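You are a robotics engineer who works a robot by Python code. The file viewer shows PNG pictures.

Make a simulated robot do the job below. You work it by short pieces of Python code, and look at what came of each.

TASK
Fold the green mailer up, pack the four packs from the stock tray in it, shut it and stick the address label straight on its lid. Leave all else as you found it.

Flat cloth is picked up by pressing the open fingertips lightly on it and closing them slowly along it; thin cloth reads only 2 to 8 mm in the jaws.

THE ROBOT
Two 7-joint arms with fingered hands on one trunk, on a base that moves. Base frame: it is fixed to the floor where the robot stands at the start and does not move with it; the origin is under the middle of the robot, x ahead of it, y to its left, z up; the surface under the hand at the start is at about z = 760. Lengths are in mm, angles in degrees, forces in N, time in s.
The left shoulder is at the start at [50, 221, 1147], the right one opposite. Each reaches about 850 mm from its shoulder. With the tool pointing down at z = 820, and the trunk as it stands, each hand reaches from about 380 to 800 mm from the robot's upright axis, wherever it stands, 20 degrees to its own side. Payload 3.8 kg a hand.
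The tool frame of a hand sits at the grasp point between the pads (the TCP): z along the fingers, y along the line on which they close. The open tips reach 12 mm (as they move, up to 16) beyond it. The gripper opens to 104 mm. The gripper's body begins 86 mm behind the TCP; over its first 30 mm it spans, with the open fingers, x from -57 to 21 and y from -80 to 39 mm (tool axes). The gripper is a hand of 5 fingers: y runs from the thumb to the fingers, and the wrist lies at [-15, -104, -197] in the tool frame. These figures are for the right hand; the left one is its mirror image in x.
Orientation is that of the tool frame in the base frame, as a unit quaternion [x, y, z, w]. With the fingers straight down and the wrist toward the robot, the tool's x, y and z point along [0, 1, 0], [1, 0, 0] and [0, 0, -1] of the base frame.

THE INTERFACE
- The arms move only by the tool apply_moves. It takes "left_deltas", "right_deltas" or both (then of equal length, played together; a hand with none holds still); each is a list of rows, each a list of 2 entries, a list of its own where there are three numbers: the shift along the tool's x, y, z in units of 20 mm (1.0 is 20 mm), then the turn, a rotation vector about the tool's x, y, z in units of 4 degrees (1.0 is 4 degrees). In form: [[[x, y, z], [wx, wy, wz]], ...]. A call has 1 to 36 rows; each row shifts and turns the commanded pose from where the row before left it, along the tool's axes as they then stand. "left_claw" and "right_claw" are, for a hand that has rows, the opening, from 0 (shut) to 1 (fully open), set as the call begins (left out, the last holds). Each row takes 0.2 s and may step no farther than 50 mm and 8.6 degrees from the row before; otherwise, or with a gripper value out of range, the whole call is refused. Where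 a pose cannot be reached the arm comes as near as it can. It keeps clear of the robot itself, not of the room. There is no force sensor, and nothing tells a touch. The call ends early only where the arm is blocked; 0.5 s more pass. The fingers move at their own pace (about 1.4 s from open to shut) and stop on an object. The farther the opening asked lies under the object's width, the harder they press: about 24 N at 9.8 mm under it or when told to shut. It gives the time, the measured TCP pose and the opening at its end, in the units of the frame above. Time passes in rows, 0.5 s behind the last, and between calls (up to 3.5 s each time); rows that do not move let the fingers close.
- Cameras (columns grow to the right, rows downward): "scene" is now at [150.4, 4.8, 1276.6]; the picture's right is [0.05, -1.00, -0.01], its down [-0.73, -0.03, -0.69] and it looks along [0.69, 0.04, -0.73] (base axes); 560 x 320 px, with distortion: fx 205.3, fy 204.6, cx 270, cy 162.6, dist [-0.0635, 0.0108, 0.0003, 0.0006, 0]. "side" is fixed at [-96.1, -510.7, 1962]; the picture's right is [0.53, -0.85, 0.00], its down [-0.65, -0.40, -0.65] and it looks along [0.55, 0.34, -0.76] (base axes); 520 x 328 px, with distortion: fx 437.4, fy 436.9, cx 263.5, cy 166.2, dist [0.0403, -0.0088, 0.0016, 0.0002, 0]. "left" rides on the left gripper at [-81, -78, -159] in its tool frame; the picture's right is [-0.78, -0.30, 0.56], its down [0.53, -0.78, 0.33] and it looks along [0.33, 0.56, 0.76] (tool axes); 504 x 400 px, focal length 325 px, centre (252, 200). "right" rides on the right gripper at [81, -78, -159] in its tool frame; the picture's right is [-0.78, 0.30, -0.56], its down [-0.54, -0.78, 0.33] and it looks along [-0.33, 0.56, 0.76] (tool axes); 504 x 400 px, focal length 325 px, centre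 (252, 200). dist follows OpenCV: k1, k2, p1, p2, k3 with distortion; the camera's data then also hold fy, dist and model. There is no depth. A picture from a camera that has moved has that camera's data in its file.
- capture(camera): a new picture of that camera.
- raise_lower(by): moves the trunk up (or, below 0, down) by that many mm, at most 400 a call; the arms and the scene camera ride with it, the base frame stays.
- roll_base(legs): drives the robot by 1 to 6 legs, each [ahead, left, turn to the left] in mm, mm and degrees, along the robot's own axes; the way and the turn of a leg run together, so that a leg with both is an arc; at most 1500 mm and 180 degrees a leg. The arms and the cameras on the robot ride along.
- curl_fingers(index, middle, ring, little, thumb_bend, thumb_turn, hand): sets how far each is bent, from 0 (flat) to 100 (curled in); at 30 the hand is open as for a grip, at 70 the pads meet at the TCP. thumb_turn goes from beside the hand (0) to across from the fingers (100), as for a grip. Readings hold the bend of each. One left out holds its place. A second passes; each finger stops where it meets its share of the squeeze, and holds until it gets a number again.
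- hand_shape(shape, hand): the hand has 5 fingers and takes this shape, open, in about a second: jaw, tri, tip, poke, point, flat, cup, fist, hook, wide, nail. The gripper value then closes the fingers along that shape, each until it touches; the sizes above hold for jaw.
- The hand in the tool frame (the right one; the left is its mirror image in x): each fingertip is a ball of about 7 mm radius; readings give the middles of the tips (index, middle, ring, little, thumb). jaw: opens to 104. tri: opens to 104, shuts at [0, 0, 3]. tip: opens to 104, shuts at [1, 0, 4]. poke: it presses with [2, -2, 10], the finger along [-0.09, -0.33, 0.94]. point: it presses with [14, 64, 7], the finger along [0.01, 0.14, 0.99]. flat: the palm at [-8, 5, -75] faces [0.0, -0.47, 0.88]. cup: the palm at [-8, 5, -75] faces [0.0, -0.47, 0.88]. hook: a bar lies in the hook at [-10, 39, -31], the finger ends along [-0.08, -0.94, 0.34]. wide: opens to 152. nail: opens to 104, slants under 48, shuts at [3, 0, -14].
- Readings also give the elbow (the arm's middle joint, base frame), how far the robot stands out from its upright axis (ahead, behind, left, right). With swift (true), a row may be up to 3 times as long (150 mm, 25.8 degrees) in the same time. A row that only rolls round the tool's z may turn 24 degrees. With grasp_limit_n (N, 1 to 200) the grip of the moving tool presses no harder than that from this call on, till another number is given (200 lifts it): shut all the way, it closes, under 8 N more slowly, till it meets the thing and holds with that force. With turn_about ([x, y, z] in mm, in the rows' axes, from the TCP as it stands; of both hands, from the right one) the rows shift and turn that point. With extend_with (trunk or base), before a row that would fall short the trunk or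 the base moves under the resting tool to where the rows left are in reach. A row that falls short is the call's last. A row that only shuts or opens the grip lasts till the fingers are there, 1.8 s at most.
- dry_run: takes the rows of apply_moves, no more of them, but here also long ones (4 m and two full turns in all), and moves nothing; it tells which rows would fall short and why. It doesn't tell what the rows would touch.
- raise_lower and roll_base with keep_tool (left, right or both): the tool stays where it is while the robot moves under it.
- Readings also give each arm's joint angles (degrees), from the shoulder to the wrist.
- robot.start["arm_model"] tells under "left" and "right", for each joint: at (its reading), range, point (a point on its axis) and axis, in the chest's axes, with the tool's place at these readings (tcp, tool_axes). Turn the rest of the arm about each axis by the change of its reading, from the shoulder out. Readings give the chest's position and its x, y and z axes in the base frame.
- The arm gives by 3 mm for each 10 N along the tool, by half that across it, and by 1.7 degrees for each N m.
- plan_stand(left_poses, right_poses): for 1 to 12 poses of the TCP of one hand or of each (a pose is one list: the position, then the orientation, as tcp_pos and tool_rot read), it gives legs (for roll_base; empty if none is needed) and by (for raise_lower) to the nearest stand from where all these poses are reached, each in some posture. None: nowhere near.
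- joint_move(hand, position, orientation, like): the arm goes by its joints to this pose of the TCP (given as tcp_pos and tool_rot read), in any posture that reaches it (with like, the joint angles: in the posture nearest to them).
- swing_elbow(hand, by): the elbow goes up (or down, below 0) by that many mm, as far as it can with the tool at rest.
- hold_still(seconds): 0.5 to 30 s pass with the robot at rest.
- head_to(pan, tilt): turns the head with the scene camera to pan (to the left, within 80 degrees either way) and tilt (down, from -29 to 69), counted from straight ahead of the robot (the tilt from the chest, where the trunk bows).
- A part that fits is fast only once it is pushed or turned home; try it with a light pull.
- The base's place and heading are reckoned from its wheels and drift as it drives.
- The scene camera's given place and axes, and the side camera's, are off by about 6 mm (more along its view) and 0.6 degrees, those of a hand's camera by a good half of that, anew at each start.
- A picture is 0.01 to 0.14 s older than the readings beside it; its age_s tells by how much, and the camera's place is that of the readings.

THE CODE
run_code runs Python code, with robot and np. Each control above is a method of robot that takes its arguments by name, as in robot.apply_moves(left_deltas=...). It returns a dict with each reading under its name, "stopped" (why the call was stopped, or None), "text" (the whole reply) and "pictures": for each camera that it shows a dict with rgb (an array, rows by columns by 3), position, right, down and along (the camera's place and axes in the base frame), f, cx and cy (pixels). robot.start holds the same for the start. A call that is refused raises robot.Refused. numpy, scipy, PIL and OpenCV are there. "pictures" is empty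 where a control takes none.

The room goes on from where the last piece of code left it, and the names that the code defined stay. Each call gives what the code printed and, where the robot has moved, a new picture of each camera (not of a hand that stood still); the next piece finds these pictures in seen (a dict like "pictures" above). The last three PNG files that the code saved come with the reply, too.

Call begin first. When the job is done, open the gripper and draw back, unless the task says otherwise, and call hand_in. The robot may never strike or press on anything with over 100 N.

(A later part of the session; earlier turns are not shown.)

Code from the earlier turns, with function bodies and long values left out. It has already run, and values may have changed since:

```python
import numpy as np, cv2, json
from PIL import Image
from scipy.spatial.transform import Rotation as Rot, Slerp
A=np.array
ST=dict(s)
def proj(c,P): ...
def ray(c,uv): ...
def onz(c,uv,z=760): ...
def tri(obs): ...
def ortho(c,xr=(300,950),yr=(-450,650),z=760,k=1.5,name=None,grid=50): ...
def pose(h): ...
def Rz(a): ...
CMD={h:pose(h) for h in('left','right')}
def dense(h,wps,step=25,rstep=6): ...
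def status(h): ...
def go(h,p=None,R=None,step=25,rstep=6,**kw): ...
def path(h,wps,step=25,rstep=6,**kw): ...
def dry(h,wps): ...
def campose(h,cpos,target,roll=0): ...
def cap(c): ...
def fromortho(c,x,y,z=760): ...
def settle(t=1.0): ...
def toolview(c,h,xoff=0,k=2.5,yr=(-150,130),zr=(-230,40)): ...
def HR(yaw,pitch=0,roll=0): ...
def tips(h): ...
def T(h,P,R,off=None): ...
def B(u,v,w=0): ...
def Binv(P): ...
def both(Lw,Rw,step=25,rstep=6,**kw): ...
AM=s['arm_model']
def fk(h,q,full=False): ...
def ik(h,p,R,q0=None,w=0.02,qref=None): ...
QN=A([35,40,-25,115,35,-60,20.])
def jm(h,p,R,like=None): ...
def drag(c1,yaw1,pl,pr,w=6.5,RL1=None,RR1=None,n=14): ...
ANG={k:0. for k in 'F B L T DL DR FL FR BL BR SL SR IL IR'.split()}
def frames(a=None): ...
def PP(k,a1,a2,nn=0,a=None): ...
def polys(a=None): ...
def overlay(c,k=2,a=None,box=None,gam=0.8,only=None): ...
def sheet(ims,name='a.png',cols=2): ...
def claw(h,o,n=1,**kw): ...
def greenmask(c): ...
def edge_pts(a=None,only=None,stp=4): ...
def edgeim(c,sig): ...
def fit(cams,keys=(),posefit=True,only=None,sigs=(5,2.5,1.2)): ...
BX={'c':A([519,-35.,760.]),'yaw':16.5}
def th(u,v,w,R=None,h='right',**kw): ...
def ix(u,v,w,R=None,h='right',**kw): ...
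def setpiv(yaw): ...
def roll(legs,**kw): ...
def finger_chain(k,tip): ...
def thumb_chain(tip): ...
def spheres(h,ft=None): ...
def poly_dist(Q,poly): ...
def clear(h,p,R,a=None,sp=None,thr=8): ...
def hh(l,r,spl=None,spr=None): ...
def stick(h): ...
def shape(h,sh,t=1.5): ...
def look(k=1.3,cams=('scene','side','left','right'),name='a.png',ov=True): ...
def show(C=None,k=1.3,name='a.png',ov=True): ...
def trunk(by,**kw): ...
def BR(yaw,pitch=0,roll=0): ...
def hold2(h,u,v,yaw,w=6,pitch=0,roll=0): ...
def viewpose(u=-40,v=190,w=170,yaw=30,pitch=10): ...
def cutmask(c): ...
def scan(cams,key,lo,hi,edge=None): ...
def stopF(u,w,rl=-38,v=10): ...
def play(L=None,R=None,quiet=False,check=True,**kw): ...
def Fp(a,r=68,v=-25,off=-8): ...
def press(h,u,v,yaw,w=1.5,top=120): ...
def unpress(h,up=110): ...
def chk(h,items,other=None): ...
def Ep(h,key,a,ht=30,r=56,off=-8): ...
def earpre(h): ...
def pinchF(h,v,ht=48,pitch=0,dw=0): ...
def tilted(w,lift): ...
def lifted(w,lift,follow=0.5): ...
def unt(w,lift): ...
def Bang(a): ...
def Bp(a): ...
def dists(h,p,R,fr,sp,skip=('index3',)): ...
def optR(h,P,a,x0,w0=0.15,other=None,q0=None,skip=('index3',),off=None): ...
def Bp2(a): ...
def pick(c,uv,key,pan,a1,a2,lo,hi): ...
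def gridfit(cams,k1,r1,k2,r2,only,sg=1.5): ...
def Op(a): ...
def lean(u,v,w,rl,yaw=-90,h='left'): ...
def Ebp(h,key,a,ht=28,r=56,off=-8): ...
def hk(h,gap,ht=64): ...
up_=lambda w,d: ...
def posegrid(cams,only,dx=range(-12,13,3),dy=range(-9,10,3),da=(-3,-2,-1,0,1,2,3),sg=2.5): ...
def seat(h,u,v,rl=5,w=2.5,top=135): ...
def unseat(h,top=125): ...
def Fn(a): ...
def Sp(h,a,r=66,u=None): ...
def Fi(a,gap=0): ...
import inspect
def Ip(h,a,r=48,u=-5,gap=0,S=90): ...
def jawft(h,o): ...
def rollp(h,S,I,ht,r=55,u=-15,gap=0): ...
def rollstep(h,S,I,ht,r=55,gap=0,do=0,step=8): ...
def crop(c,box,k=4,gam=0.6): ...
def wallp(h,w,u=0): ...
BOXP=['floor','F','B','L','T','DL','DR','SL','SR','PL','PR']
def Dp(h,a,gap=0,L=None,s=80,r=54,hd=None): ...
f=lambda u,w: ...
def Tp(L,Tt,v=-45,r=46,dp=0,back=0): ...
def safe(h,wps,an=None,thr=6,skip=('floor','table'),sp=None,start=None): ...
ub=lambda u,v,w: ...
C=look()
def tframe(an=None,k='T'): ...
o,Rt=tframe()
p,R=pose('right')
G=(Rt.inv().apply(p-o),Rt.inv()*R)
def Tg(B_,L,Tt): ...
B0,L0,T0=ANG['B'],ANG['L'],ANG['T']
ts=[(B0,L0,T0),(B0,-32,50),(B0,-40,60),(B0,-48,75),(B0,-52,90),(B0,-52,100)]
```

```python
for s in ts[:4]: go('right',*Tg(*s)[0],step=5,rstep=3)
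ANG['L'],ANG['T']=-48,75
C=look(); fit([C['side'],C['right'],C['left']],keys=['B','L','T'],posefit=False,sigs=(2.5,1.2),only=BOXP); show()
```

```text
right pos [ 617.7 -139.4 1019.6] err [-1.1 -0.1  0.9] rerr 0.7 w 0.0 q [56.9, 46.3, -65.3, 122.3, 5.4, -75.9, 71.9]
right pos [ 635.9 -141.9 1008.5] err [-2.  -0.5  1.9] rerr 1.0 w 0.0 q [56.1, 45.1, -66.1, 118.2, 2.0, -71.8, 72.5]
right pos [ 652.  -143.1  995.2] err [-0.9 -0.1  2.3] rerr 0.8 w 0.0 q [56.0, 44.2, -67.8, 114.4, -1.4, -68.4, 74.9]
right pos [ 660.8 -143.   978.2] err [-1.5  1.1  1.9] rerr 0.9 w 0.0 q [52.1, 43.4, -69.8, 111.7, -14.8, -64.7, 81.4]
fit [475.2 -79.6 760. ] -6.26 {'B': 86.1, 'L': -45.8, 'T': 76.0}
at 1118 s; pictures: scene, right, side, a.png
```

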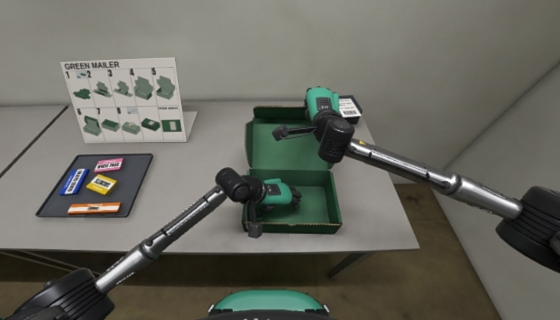

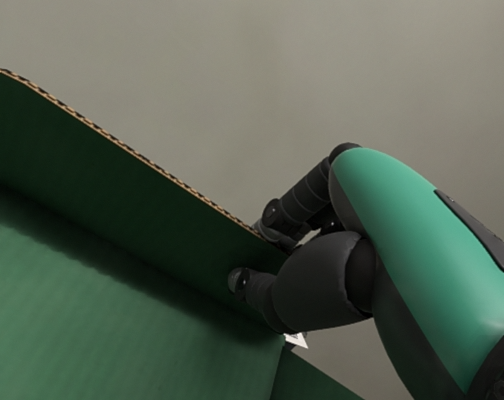

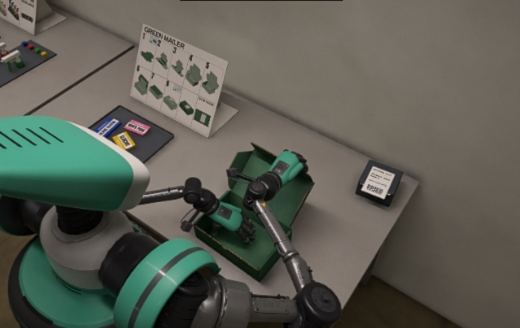

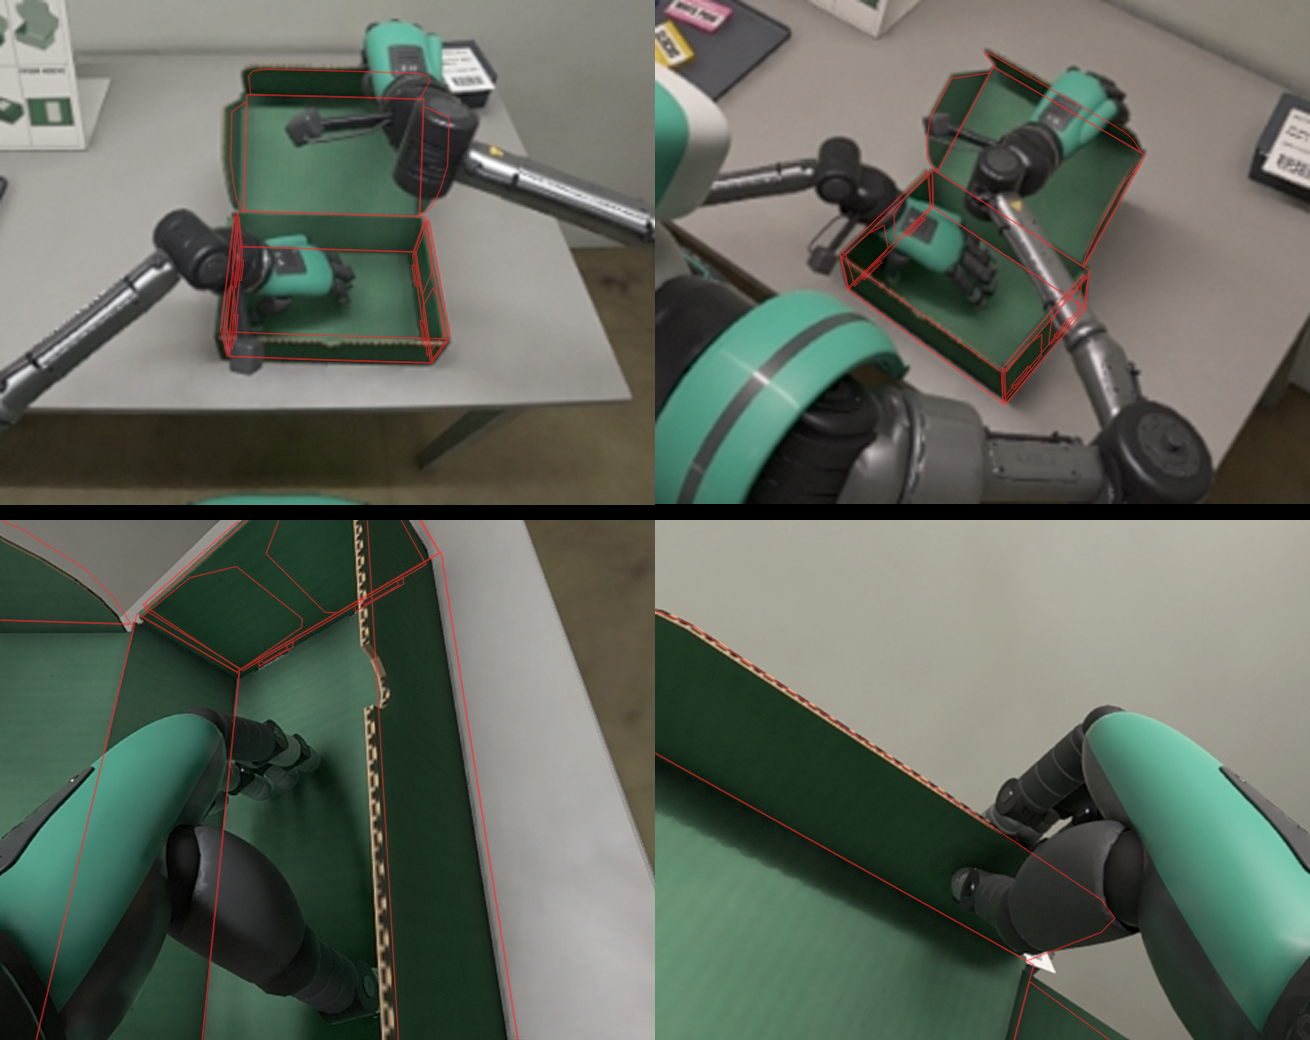

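```python
path('right',[Tg(B0,-49,88)[0],Tg(B0,-49,97)[0]],step=5,rstep=3)
c1=cap('side'); c2=cap('right')
path('right',[Tg(B0,-45,86)[0],Tg(88,-36,75)[0]],step=5,rstep=3)
claw('right',50/104,n=4,grasp_limit_n=200); settle(1)
ANG['L'],ANG['T']=-46,97; fit([c1,c2],keys=['L','T'],posefit=False,sigs=(2.5,1.2),only=BOXP)
p,R=CMD['right']; go('right',p+R.apply([0,0,-60]),R,step=12); go('right',B(-10,-130,330),BR(20,25))
ANG['B'],ANG['L'],ANG['T']=88,-28,73
C=look(); fit([C['side'],C['right'],C['left']],keys=['B','L','T'],sigs=(4,2.5,1.2),only=BOXP); show()
```

```text
right pos [ 649.1 -142.5  969.6] err [-1.   0.2  2. ] rerr 0.9 w 0.0 q [43.7, 42.3, -75.1, 107.0, -52.4, -65.7, 102.1]
right pos [ 626.6 -139.7  997.6] err [-0.6  0.5  0.3] rerr 1.0 w 0.0 q [45.0, 46.2, -71.4, 118.3, -36.7, -67.7, 90.1]
fit [475.2 -79.6 760. ] -6.26 {'L': -48.6, 'T': 96.8}
right pos [ 578.3 -133.8 1034.6] err [-1.5  1.5  0.9] rerr 0.2 w 48.7 q [44.3, 49.9, -71.0, 130.9, -35.1, -75.9, 85.8]
right hand would fall short: row 3, 4, 5, 6, 7 (row 3: joint 4 at its end (1 is at the shoulder); short by 15.0 mm and 3.0 degrees; the last pose is in reach with the trunk moved by 150.0 mm; with extend_with the robot looks for a place from which the rows are in reach)
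right fingertips at the last pose, as now bent (base frame): [[479.0, -194.0, 1101.0], [483.0, -210.0, 1101.0], [486.0, -227.0, 1105.0], [487.0, -241.0, 1117.0], [423.0, -214.0, 1074.0]]
Traceback (most recent call last):
  File "code146", line 7, in <module>
    p,R=CMD['right']; go('right',p+R.apply([0,0,-60]),R,step=12); go('right',B(-10,-130,330),BR(20,25))
                                                                  ~~^^^^^^^^^^^^^^^^^^^^^^^^^^^^^^^^^^^
  File "code3", line 48, in go
    return path(h,[(CMD[h][0] if p is None else p,R)],step,rstep,**kw)
  File "code3", line 51, in path
    return play(**{('L' if h=='left' else 'R'):t},**kw)
  File "code46", line 11, in play
    if 'every row is in reach' not in d: print(d); raise RuntimeError('dry run failed at chunk %d'%i)
                                                   ^^^^^^^^^^^^^^^^^^^^^^^^^^^^^^^^^^^^^^^^^^^^^^^^^^
RuntimeError: dry run failed at chunk 0
at 1130 s; pictures: scene, right, side
```

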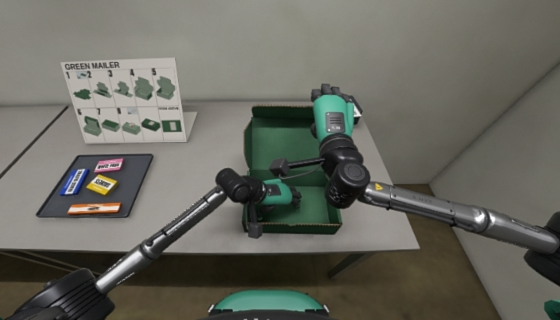

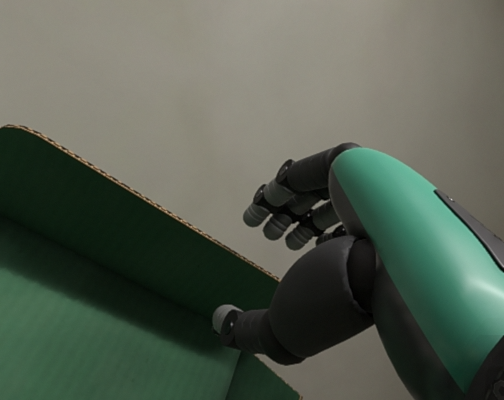

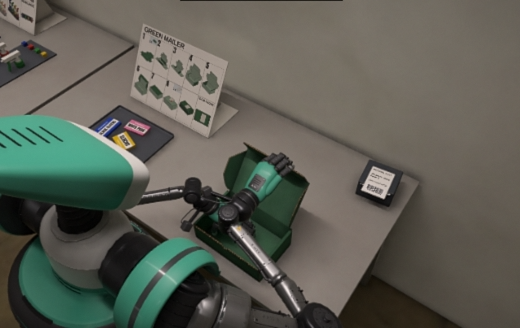

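```python
ANG['B'],ANG['L'],ANG['T']=88,-28,73
C=look(); fit([C['side'],C['right'],C['left']],keys=['B','L','T'],posefit=False,sigs=(4,2.5,1.2),only=BOXP); show()
p,R=CMD['right']
wr=[(p+ub(-8,0,22),R),(B(95,-120,310),BR(15,25)),(B(70,-230,280),BR(50,10)),(B(-20,-260,180),BR(80,5))]
safe('right',wr); d=dry('right',wr)
```

```text
fit [475.2 -79.6 760. ] -6.26 {'B': 84.9, 'L': -30.7, 'T': 63.7}
right path clearance {} hands 81
every row is in reach
right fingertips at the last pose, as now bent (base frame): [[430.0, -302.0, 940.0], [446.0, -307.0, 940.0], [462.0, -312.0, 944.0], [476.0, -314.0, 956.0], [417.0, -366.0, 935.0]]
at 1134 s; pictures: scene, side, a.png
```

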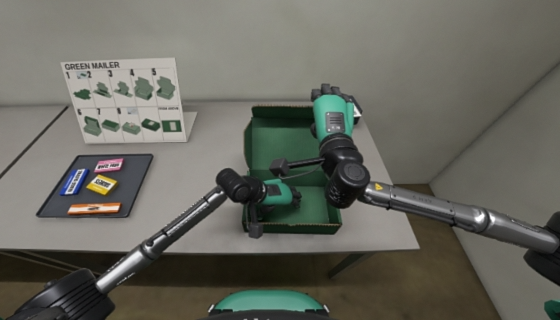

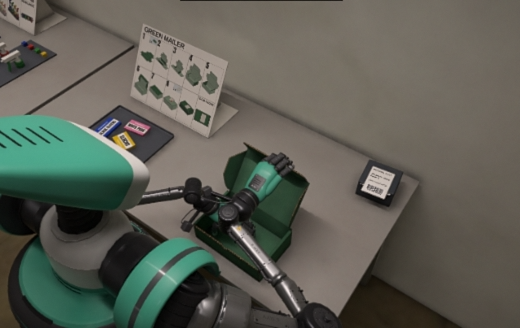

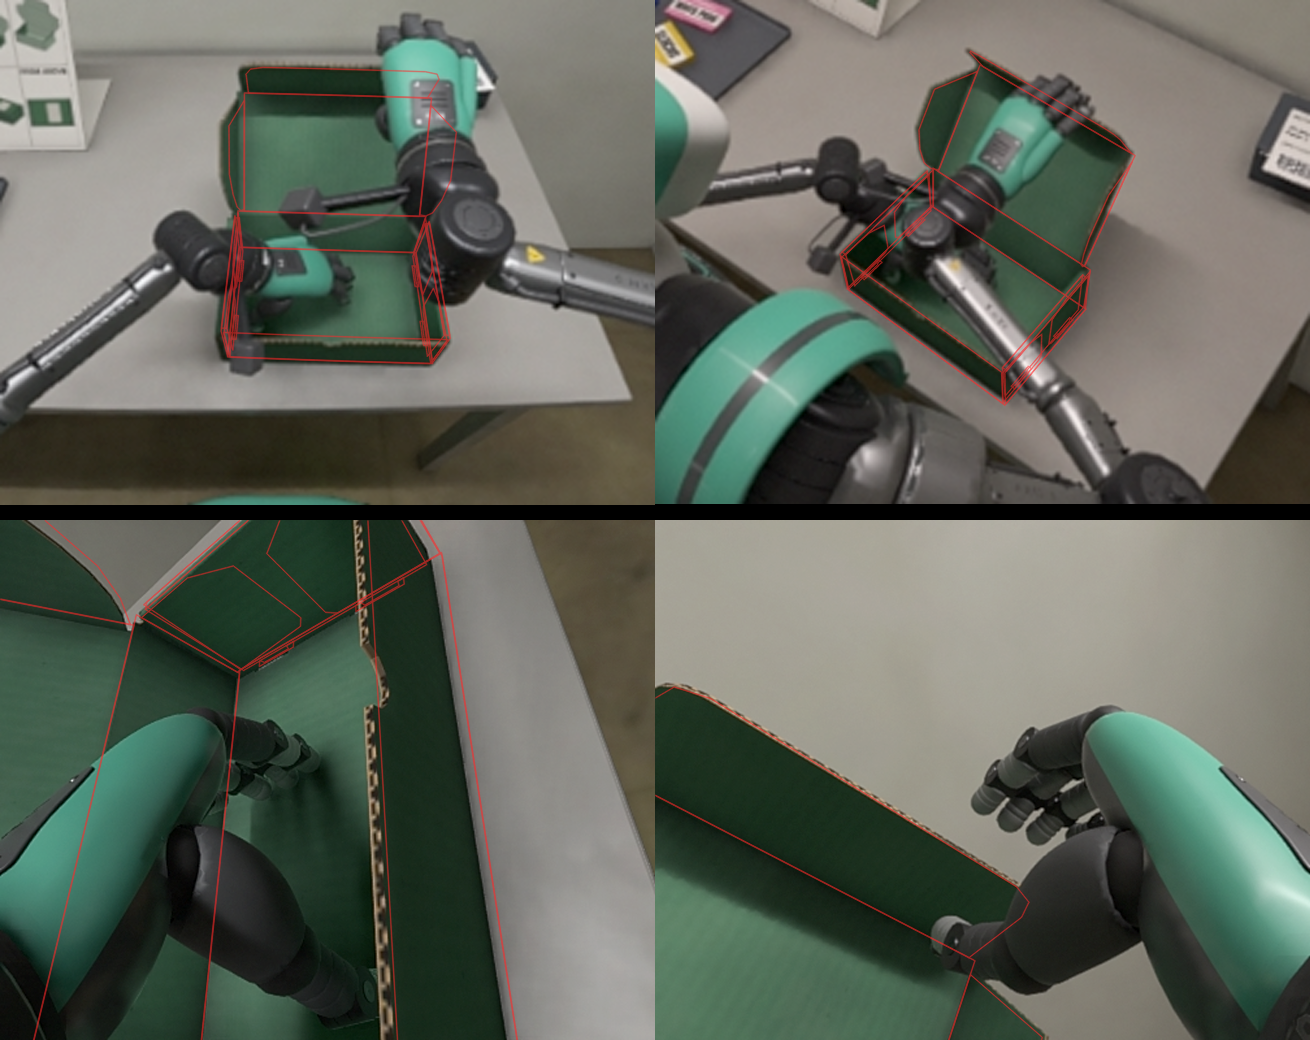

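```python
path('right',wr,quiet=True)
p,R=CMD['left']; wl=[(p+A([0,0,20]),R),(p+ub(-5,0,125),R),(B(-40,200,170),BR(-70,5))]
assert not [v for v in safe('left',wl).values() if v[1]<2]
path('left',wl,step=20,quiet=True); settle(1)
C=look(); fit([C['side'],C['right'],C['left']],keys=['B','L','T','DL','DR','F'],sigs=(2.5,1.2),only=BOXP); show()
for P in ((680,550),(600,545),(620,650),(510,540)):
    print(P,robot.plan_stand(left_poses=[list(P)+[775]+list(HR(0).as_quat()),list(B(0,0,20))+list(BR(-80).as_quat())])['text'])
```

```text
left path clearance {} hands 192
fit [475.7 -79.9 760. ] -5.3 {'B': 86.5, 'L': -32.5, 'T': 63.3, 'DL': 78.8, 'DR': 80.6, 'F': 89.1}
(680, 550) legs: []
by: -200.0
(600, 545) legs: []
by: -100.0
(620, 650) legs: [[75.0, 75.0, 0.0]]
by: -100.0
(510, 540) legs: []
by: 0.0
at 1146 s; pictures: scene, right, left, side, a.png
```

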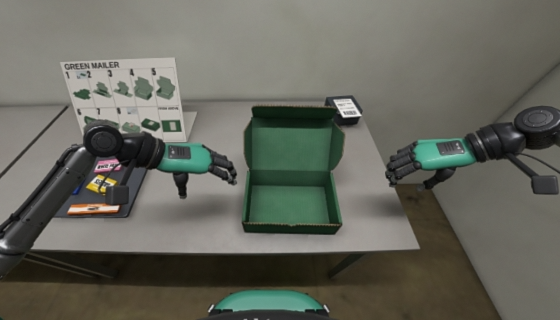

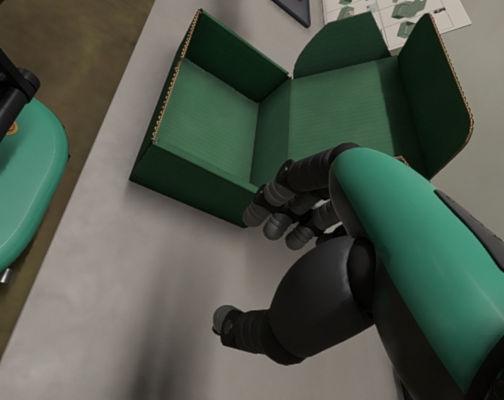

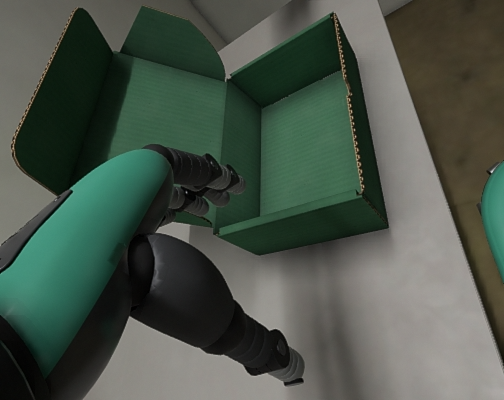

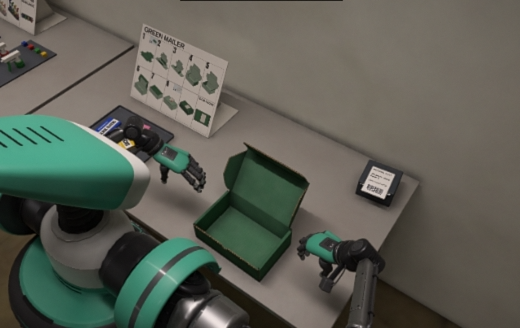

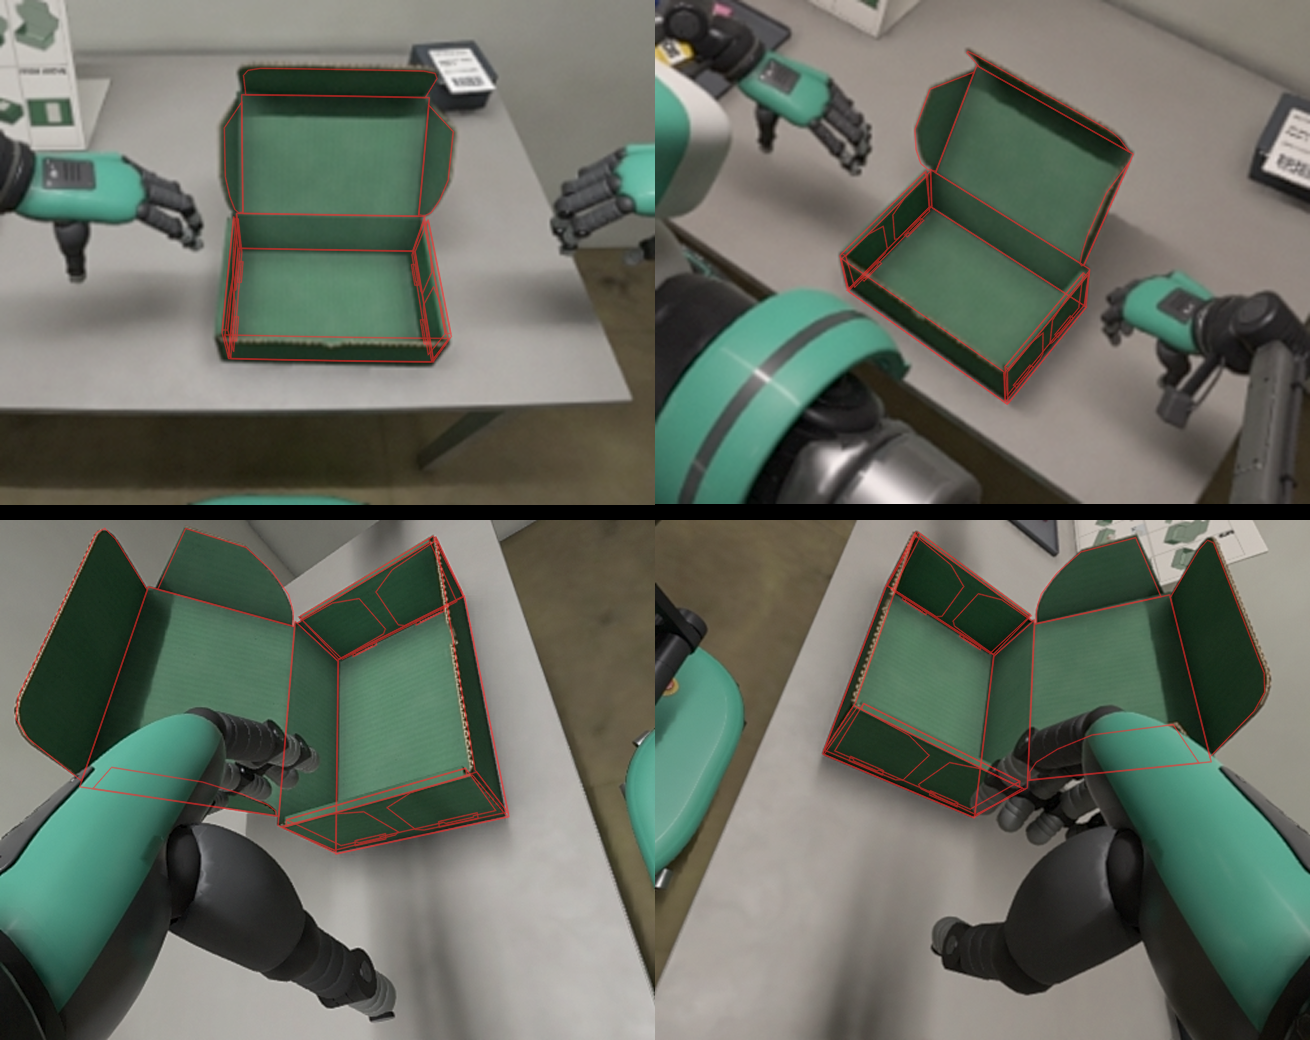

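```python
go('right',A([380,-500,990.]),HR(45,10),quiet=True)
go('left',A([470,200,960.]),HR(-50,5),quiet=True)
roll([[-14,190,4]])
V={}
for i,(cp,rl) in enumerate((([430,610,1060],25),([560,400,1080],25))):
    w=campose('left',cp,[600,570,770],rl); print(w[0].round(),ik('left',*w)[1].round(1), np.round(w[1].as_matrix(),2).T.tolist())
print(robot.start['text'][:0]); look(cams=('scene','side'))
```

```text
None [74.7, 203.4, -0.0] [451.0, 380.0, 526.0, 662.0]
[501. 607. 879.] 0.0 [[0.25, 0.9, -0.37], [0.96, -0.29, -0.05], [-0.15, -0.34, -0.93]]
[562. 466. 898.] 0.0 [[-0.9, 0.24, -0.37], [0.29, 0.95, -0.08], [0.33, -0.18, -0.93]]
at 1152 s; pictures: scene, right, left, side, a.png
```

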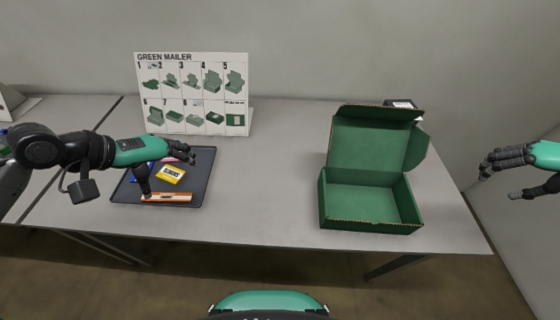

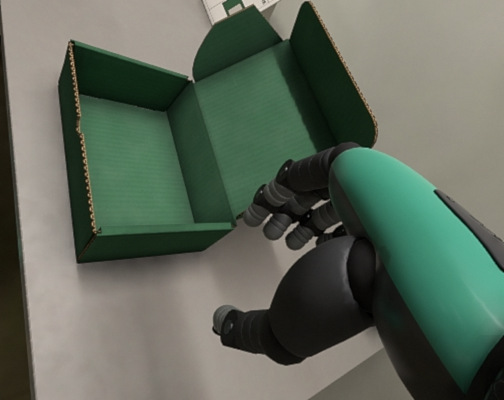

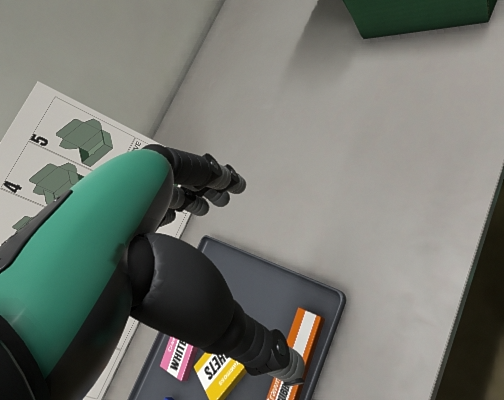

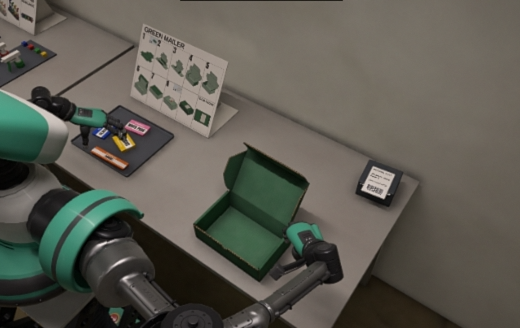

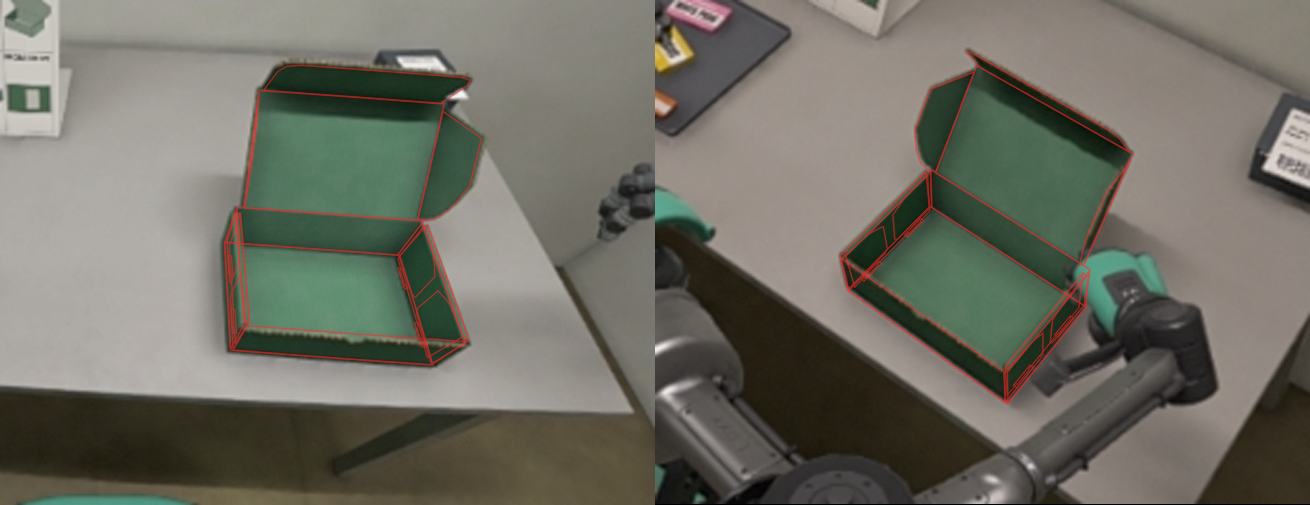

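```python
go('left',A([575,680,915.]),HR(0,-8),quiet=True); settle(0.5); V['p1']=cap('left')
go('left',A([545,600,915.]),HR(50,-8),quiet=True); settle(0.5); V['p2']=cap('left')
V['ps']=cap('scene'); V['pd']=cap('side')
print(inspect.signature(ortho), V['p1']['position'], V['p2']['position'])
sheet([crop(V[k],(0,0,504,400),1.6,0.9) for k in ('p1','p2')],'a.png')
```

```text
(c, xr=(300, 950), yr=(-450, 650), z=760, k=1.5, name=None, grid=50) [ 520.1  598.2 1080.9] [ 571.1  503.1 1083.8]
at 1159 s; pictures: scene, left, side, a.png
```

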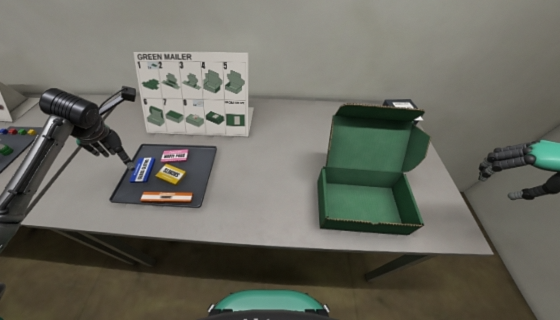

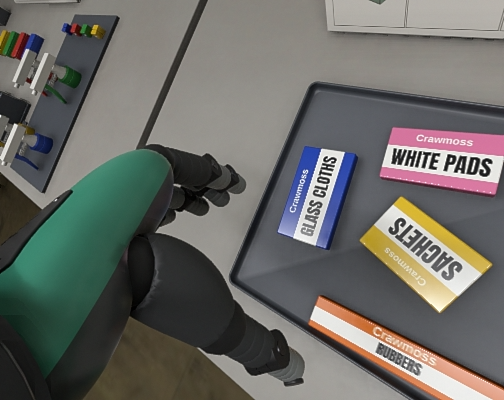

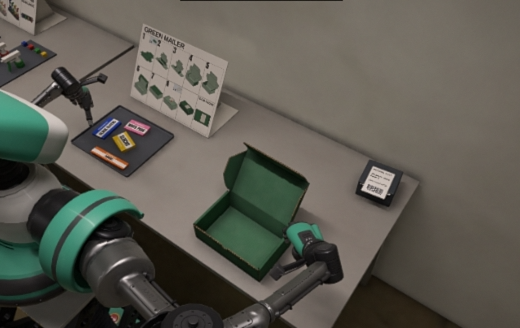

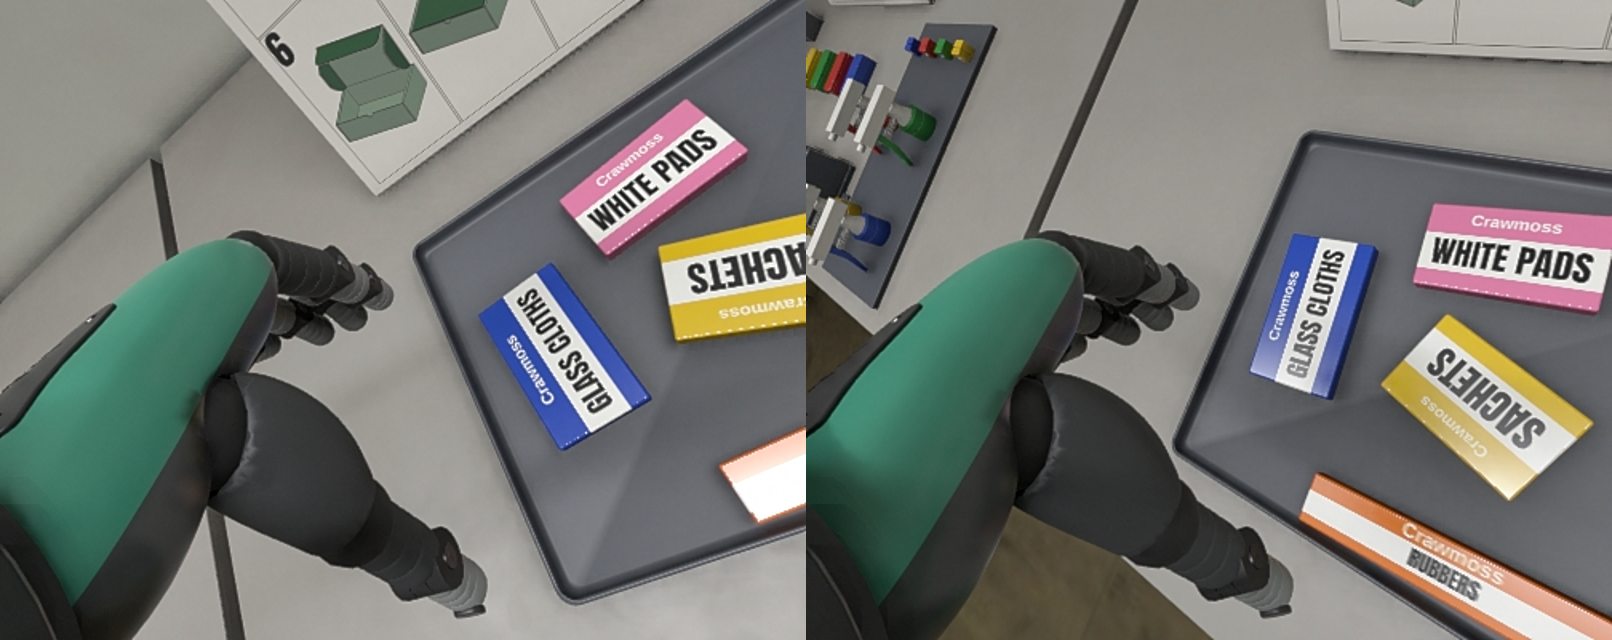

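```python
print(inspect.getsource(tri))
pr={'b1':((478,312),(1291,234)),'b2':((551,263),(1371,244)),'b3':((650,398),(1329,398)),'b4':((561,449),(1251,373)),'p1':((560,202),(1433,204)),'p2':((607,255),(1414,281)),'p3':((747,151),(1598,309)),'y1':((659,246),(1445,315)),'y2':((676,341),(1382,384)),'o1':((719,465),(1316,473)),'o2':((757,521),(1300,515))}
def tri2(obs):
    M=np.zeros((3,3)); b=np.zeros(3); L=[]
    for c,(u,v) in obs:
        d=ray(c,u,v); d=d/np.linalg.norm(d); Pm=np.eye(3)-np.outer(d,d); M+=Pm; b+=Pm@A(c['position']); L.append((Pm,A(c['position'])))
    X=np.linalg.solve(M,b); return X,max(np.linalg.norm(Pm@(X-o)) for Pm,o in L)
for k,(a,b) in pr.items():
    X,e=tri2([(V['p1'],(A(a)+0.5)/1.6-0.5),(V['p2'],(A(b)-[806,0]+0.5)/1.6-0.5)]); print(k,X.round(1),round(e,1))
go('left',A([480,560,880.]),HR(20,10),quiet=True); settle(0.5); V['p3']=cap('left')
Image.fromarray(crop(V['p3'],(150,0,504,400),3,0.9)).save('a.png')
```

```text
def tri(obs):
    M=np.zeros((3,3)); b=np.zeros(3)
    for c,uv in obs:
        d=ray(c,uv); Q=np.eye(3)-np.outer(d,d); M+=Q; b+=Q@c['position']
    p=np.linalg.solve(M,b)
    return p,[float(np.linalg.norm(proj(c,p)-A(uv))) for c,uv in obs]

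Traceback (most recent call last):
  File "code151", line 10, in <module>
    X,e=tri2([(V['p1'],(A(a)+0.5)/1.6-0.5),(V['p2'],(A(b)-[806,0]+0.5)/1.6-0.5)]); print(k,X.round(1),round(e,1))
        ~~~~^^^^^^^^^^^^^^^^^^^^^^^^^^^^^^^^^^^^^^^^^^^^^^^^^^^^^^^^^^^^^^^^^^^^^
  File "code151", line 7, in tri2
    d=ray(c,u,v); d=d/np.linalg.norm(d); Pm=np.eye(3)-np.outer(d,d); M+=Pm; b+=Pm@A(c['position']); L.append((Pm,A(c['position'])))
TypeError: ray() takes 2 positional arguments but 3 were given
at 1159 s; pictures: none, as the robot has not moved
```

```python
for k,(a,b) in pr.items():
    X,e=tri([(V['p1'],(A(a)+0.5)/1.6-0.5),(V['p2'],(A(b)-[806,0]+0.5)/1.6-0.5)]); print(k,X.round(1),np.round(e,1))
go('left',A([480,560,880.]),HR(20,10),quiet=True); settle(0.5); V['p3']=cap('left')
Image.fromarray(crop(V['p3'],(150,0,504,400),3,0.9)).save('a.png')
```

```text
b1 [654.2 667.5 784.9] [0.1 0.2]
b2 [658.7 615.  779.7] [1.3 1.3]
b3 [562.6 609.9 770.5] [0.1 0. ]
b4 [559.3 665.2 773.3] [0.6 0.5]
p1 [692.4 590.2 774.3] [0.5 0.5]
p2 [645.2 585.7 772.6] [0.2 0.1]
p3 [653.1 497.2 771.8] [0.2 0.1]
y1 [629.  561.5 782. ] [0.4 0.4]
y2 [581.8 582.6 772.8] [0.2 0.2]
o1 [519.  599.9 776. ] [0.6 0.4]
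o2 [491.8 600.2 774.8] [0.3 0.2]
at 1161 s; pictures: scene, left, side, a.png
```

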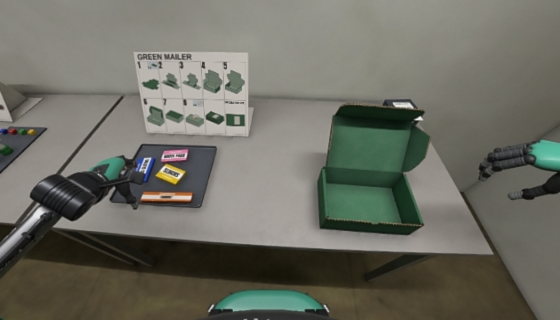

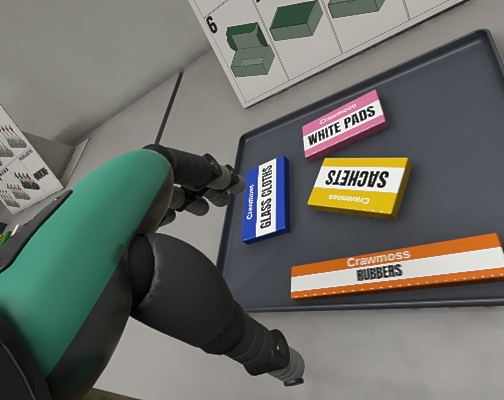

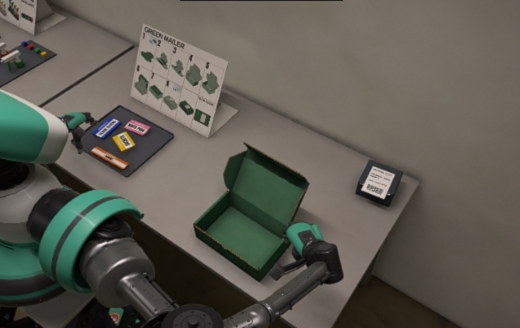

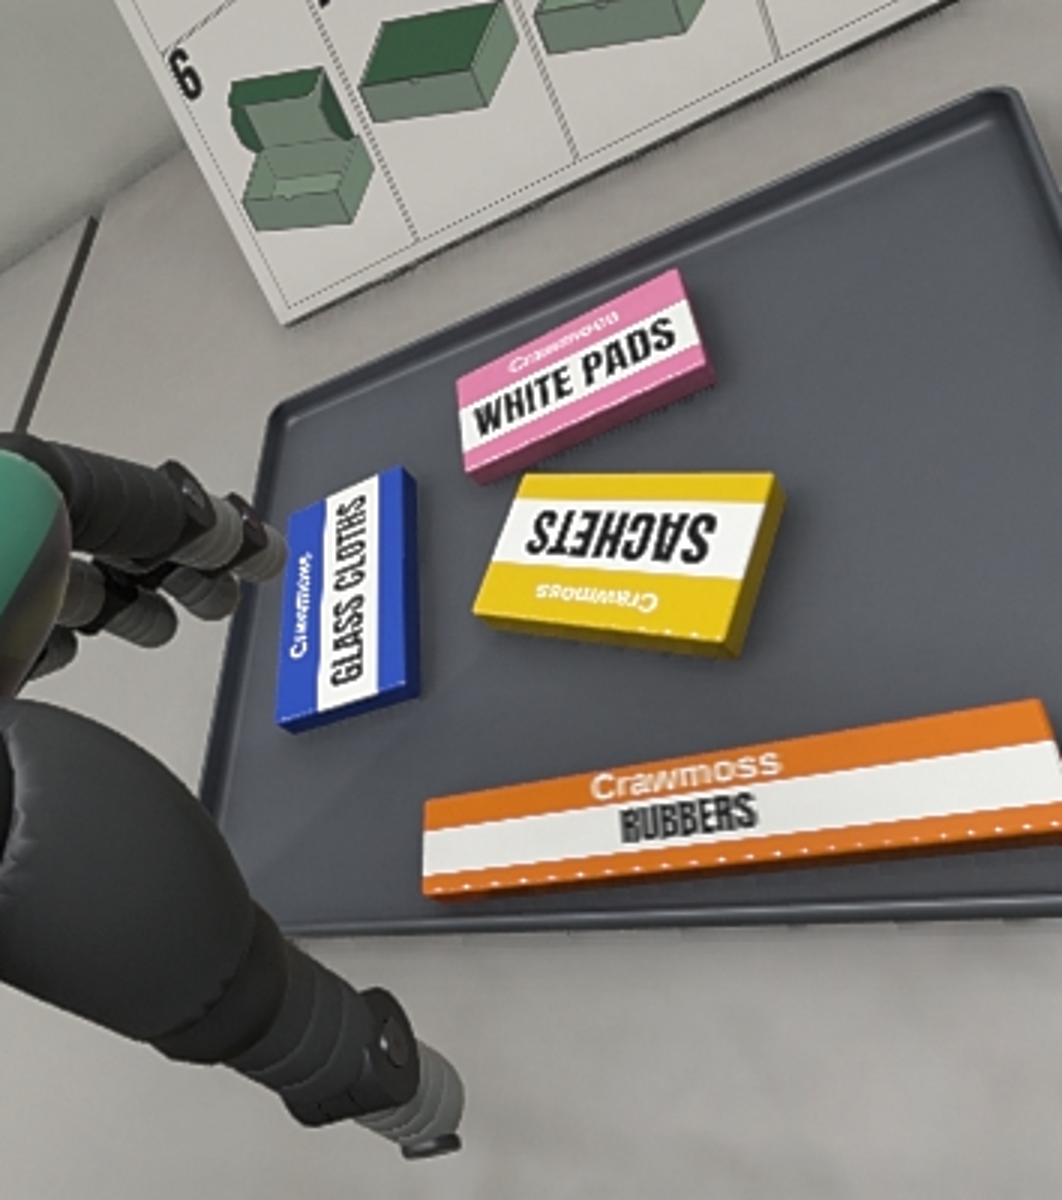

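```python
from scipy.optimize import least_squares
u1=lambda a:(V['p1'],(A(a)+0.5)/1.6-0.5); u2=lambda a:(V['p2'],(A(a)-[806,0]+0.5)/1.6-0.5); u3=lambda a:(V['p3'],(A(a)+0.5)/3-0.5+[150,0])
# corner code: (s_long, s_short, top)
OB={'pink':([670,545,95,90,47,13],[((1,-1,1),u1((560,202))),((1,-1,1),u2((1433,204))),((1,-1,1),u3((456,380))),((-1,-1,1),u3((679,268))),((-1,-1,1),u1((686,99))),((-1,1,1),u3((706,366))),((1,1,1),u3((465,472))),((1,1,1),u2((1414,281))),((-1,1,0),u3((717,384))),((1,1,0),u3((480,485))),((1,1,0),u1((607,256)))]),
 'yellow':([590,540,62,82,52,14],[((1,-1,1),u3((524,473))),((1,-1,1),u1((659,246))),((1,-1,1),u2((1445,315))),((-1,-1,1),u3((774,472))),((-1,-1,1),u2((1592,423))),((-1,1,1),u3((724,642))),((-1,1,1),u2((1509,499))),((1,1,1),u3((472,610))),((1,1,1),u2((1382,384))),((-1,1,0),u3((739,659))),((-1,-1,0),u3((787,495))),((1,1,0),u3((488,626)))]),
 'blue':([610,640,4,97,52,12],[((1,1,1),u3((289,512))),((1,1,1),u1((478,312))),((1,1,1),u2((1291,234))),((1,-1,1),u3((403,465))),((1,-1,1),u2((1371,244))),((-1,-1,1),u3((407,682))),((-1,1,1),u3((276,723))),((-1,1,1),u2((1251,373))),((-1,-1,0),u3((420,695))),((-1,1,0),u3((294,734))),((1,-1,0),u3((416,484))),((-1,-1,0),u1((650,398))),((-1,1,0),u1((561,449)))]),
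 'orange':([505,530,90,140,28,12],[((1,-1,1),u3((424,801))),((1,-1,1),u1((719,465))),((1,-1,1),u2((1316,473))),((-1,-1,1),u3((1037,699))),((1,1,1),u3((422,892))),((1,1,1),u2((1300,515))),((1,1,1),u1((757,521))),((1,1,0),u3((436,901)))])}
def corner(x,z0,cd): return A([x[0],x[1],z0])+Rz(x[2]).apply([cd[0]*x[3]/2,cd[1]*x[4]/2,cd[2]*x[5]])
def res(X):
    r=[]
    for i,(k,(x0,ob)) in enumerate(OB.items()):
        for cd,(c,uv) in ob: r+=list(proj(c,corner(X[1+6*i:7+6*i],X[0],cd))-uv)
    return r
s=least_squares(res,[763]+sum([v[0] for v in OB.values()],[]),loss='soft_l1'); print('z0',s.x[0].round(1),np.abs(s.fun).mean().round(2),np.abs(s.fun).max().round(1))
PK={k:s.x[1+6*i:7+6*i] for i,k in enumerate(OB)}; Z0=s.x[0]
for k,v in PK.items(): print(k,v.round(1))
for nm,ob in (('far-left',[u1((415,250)),u2((1300,133)),u3((273,408))]),('near-left',[u1((565,598)),u2((1176,445))])): print(nm,tri(ob))
for uv in ((300,925),(1050,905),(1012,92)): print(onz(*u3(uv),770).round(1))
ortho(V['p3'],(440,780),(380,720),Z0+12,3,'a.png',grid=20)
```

```text
z0 763.8 0.91 4.0
pink [671.4 544.9  93.7  88.3  48.7  10.1]
yellow [589.  534.6  66.9  83.4  53.9  12.6]
blue [609.6 642.1   3.2  98.9  55.8   9.7]
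orange [503.3 523.   89.4 156.4  28.1   9.4]
far-left (array([727.56397045, 691.4226554 , 775.369804  ]), [1.8475403976597398, 2.472381407516195, 1.0761652048222892])
near-left (array([491.03656837, 703.86338879, 767.63442817]), [0.268456923766185, 0.19884744384080666])
[484.2 651.5 770. ]
[472.8 454.  770. ]
[714.9 400.2 770. ]
at 1161 s; pictures: a.png
```

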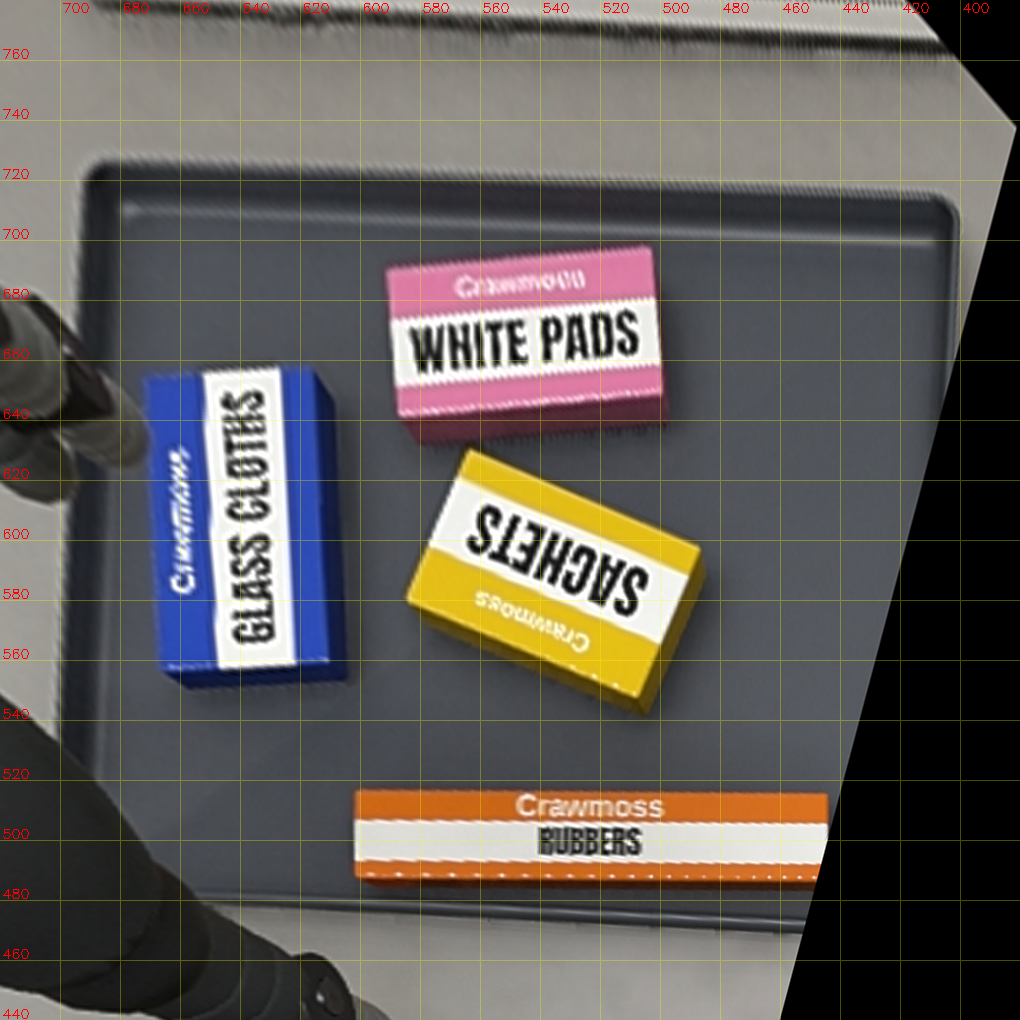

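```python
print(AM['left']['range'])
C=look(); fit([C['right']],keys=['B','L','T'],sigs=(2.5,1.2),only=BOXP)
for nm,w in (('yellow',(A([589,535,775.]),HR(-23))),('pink',(A([668,545,775.]),HR(-86))),('blue',(A([606,642,775.]),HR(-87))),('orange',(A([503,520,775.]),HR(0))),
  ('py',(B(-25,-40,13),BR(0))),('py-up',(B(-25,-40,125),BR(0))),('pp',(B(30,-38,13),BR(-90))),('pb',(B(12,60,13),BR(-90))),('po',(B(28,0,23),BR(0))),('po-up',(B(10,0,125),BR(0)))):
    q,e=ik('left',*w,q0=QN['left'] if isinstance(QN,dict) else None); print(nm,q.round(),round(e,1), clear('left',*w,sp=spheres('left',jawft('left',{'pp':98,'po':38,'po-up':38}.get(nm,66))),thr=10) if nm[0]=='p' and nm!='pink' else '')
```

```text
[[-66.0, 170.0], [-23.0, 147.0], [-147.0, 147.0], [2.0, 144.0], [-164.0, 164.0], [-115.0, 115.0], [-172.0, 172.0]]
fit [475.2 -80.1 760. ] -5.07 {'B': 86.0, 'L': -31.4, 'T': 62.8}
yellow [ 13.  38.  -9.  86.  52. -55. -22.] 0.0 
pink [  66.   25.  -49.   11.   94.  -76. -113.] 23.8 
blue [ -66.  128.   19.   74.  164.  -37. -116.] 83.6 
orange [ -9.  49. -10. 111.  26. -51.  29.] 0.0 
py [ 47. -23. -90.  57.   5. -68.  87.] 35.9 {'floor': ('middle3', 0.0), 'F': ('thumb1', -0.3), 'table': ('middle3', 2.0)}
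py-up [ 63. -23. -90.  69.  22. -81.  88.] 28.3 {}
pp [ 61. -23. -90.  34.  89. -37. -49.] 34.6 {'floor': ('middle3', 0.0), 'B': ('little3', 1.7), 'L': ('little1', 4.0), 'table': ('middle3', 2.0)}
pb [ 43. -16. -51.  49.  50. -62. -55.] 0.1 {'floor': ('middle3', 0.0), 'BL': ('thumb1', 6.9), 'DL': ('wrist', 3.1), 'SL': ('thumb1', 9.7), 'PL': ('thumb1', 7.2), 'IL': ('thumb1', 3.7), 'table': ('middle3', 2.0)}
po [ 54. -23. -90.  51.  13. -66.  83.] 20.7 {'B': ('little1', -2.5), 'L': ('little1', 4.5)}
po-up [ 67. -23. -90.  63.  26. -82.  84.] 7.8 {}
at 1161 s; pictures: a.png
```

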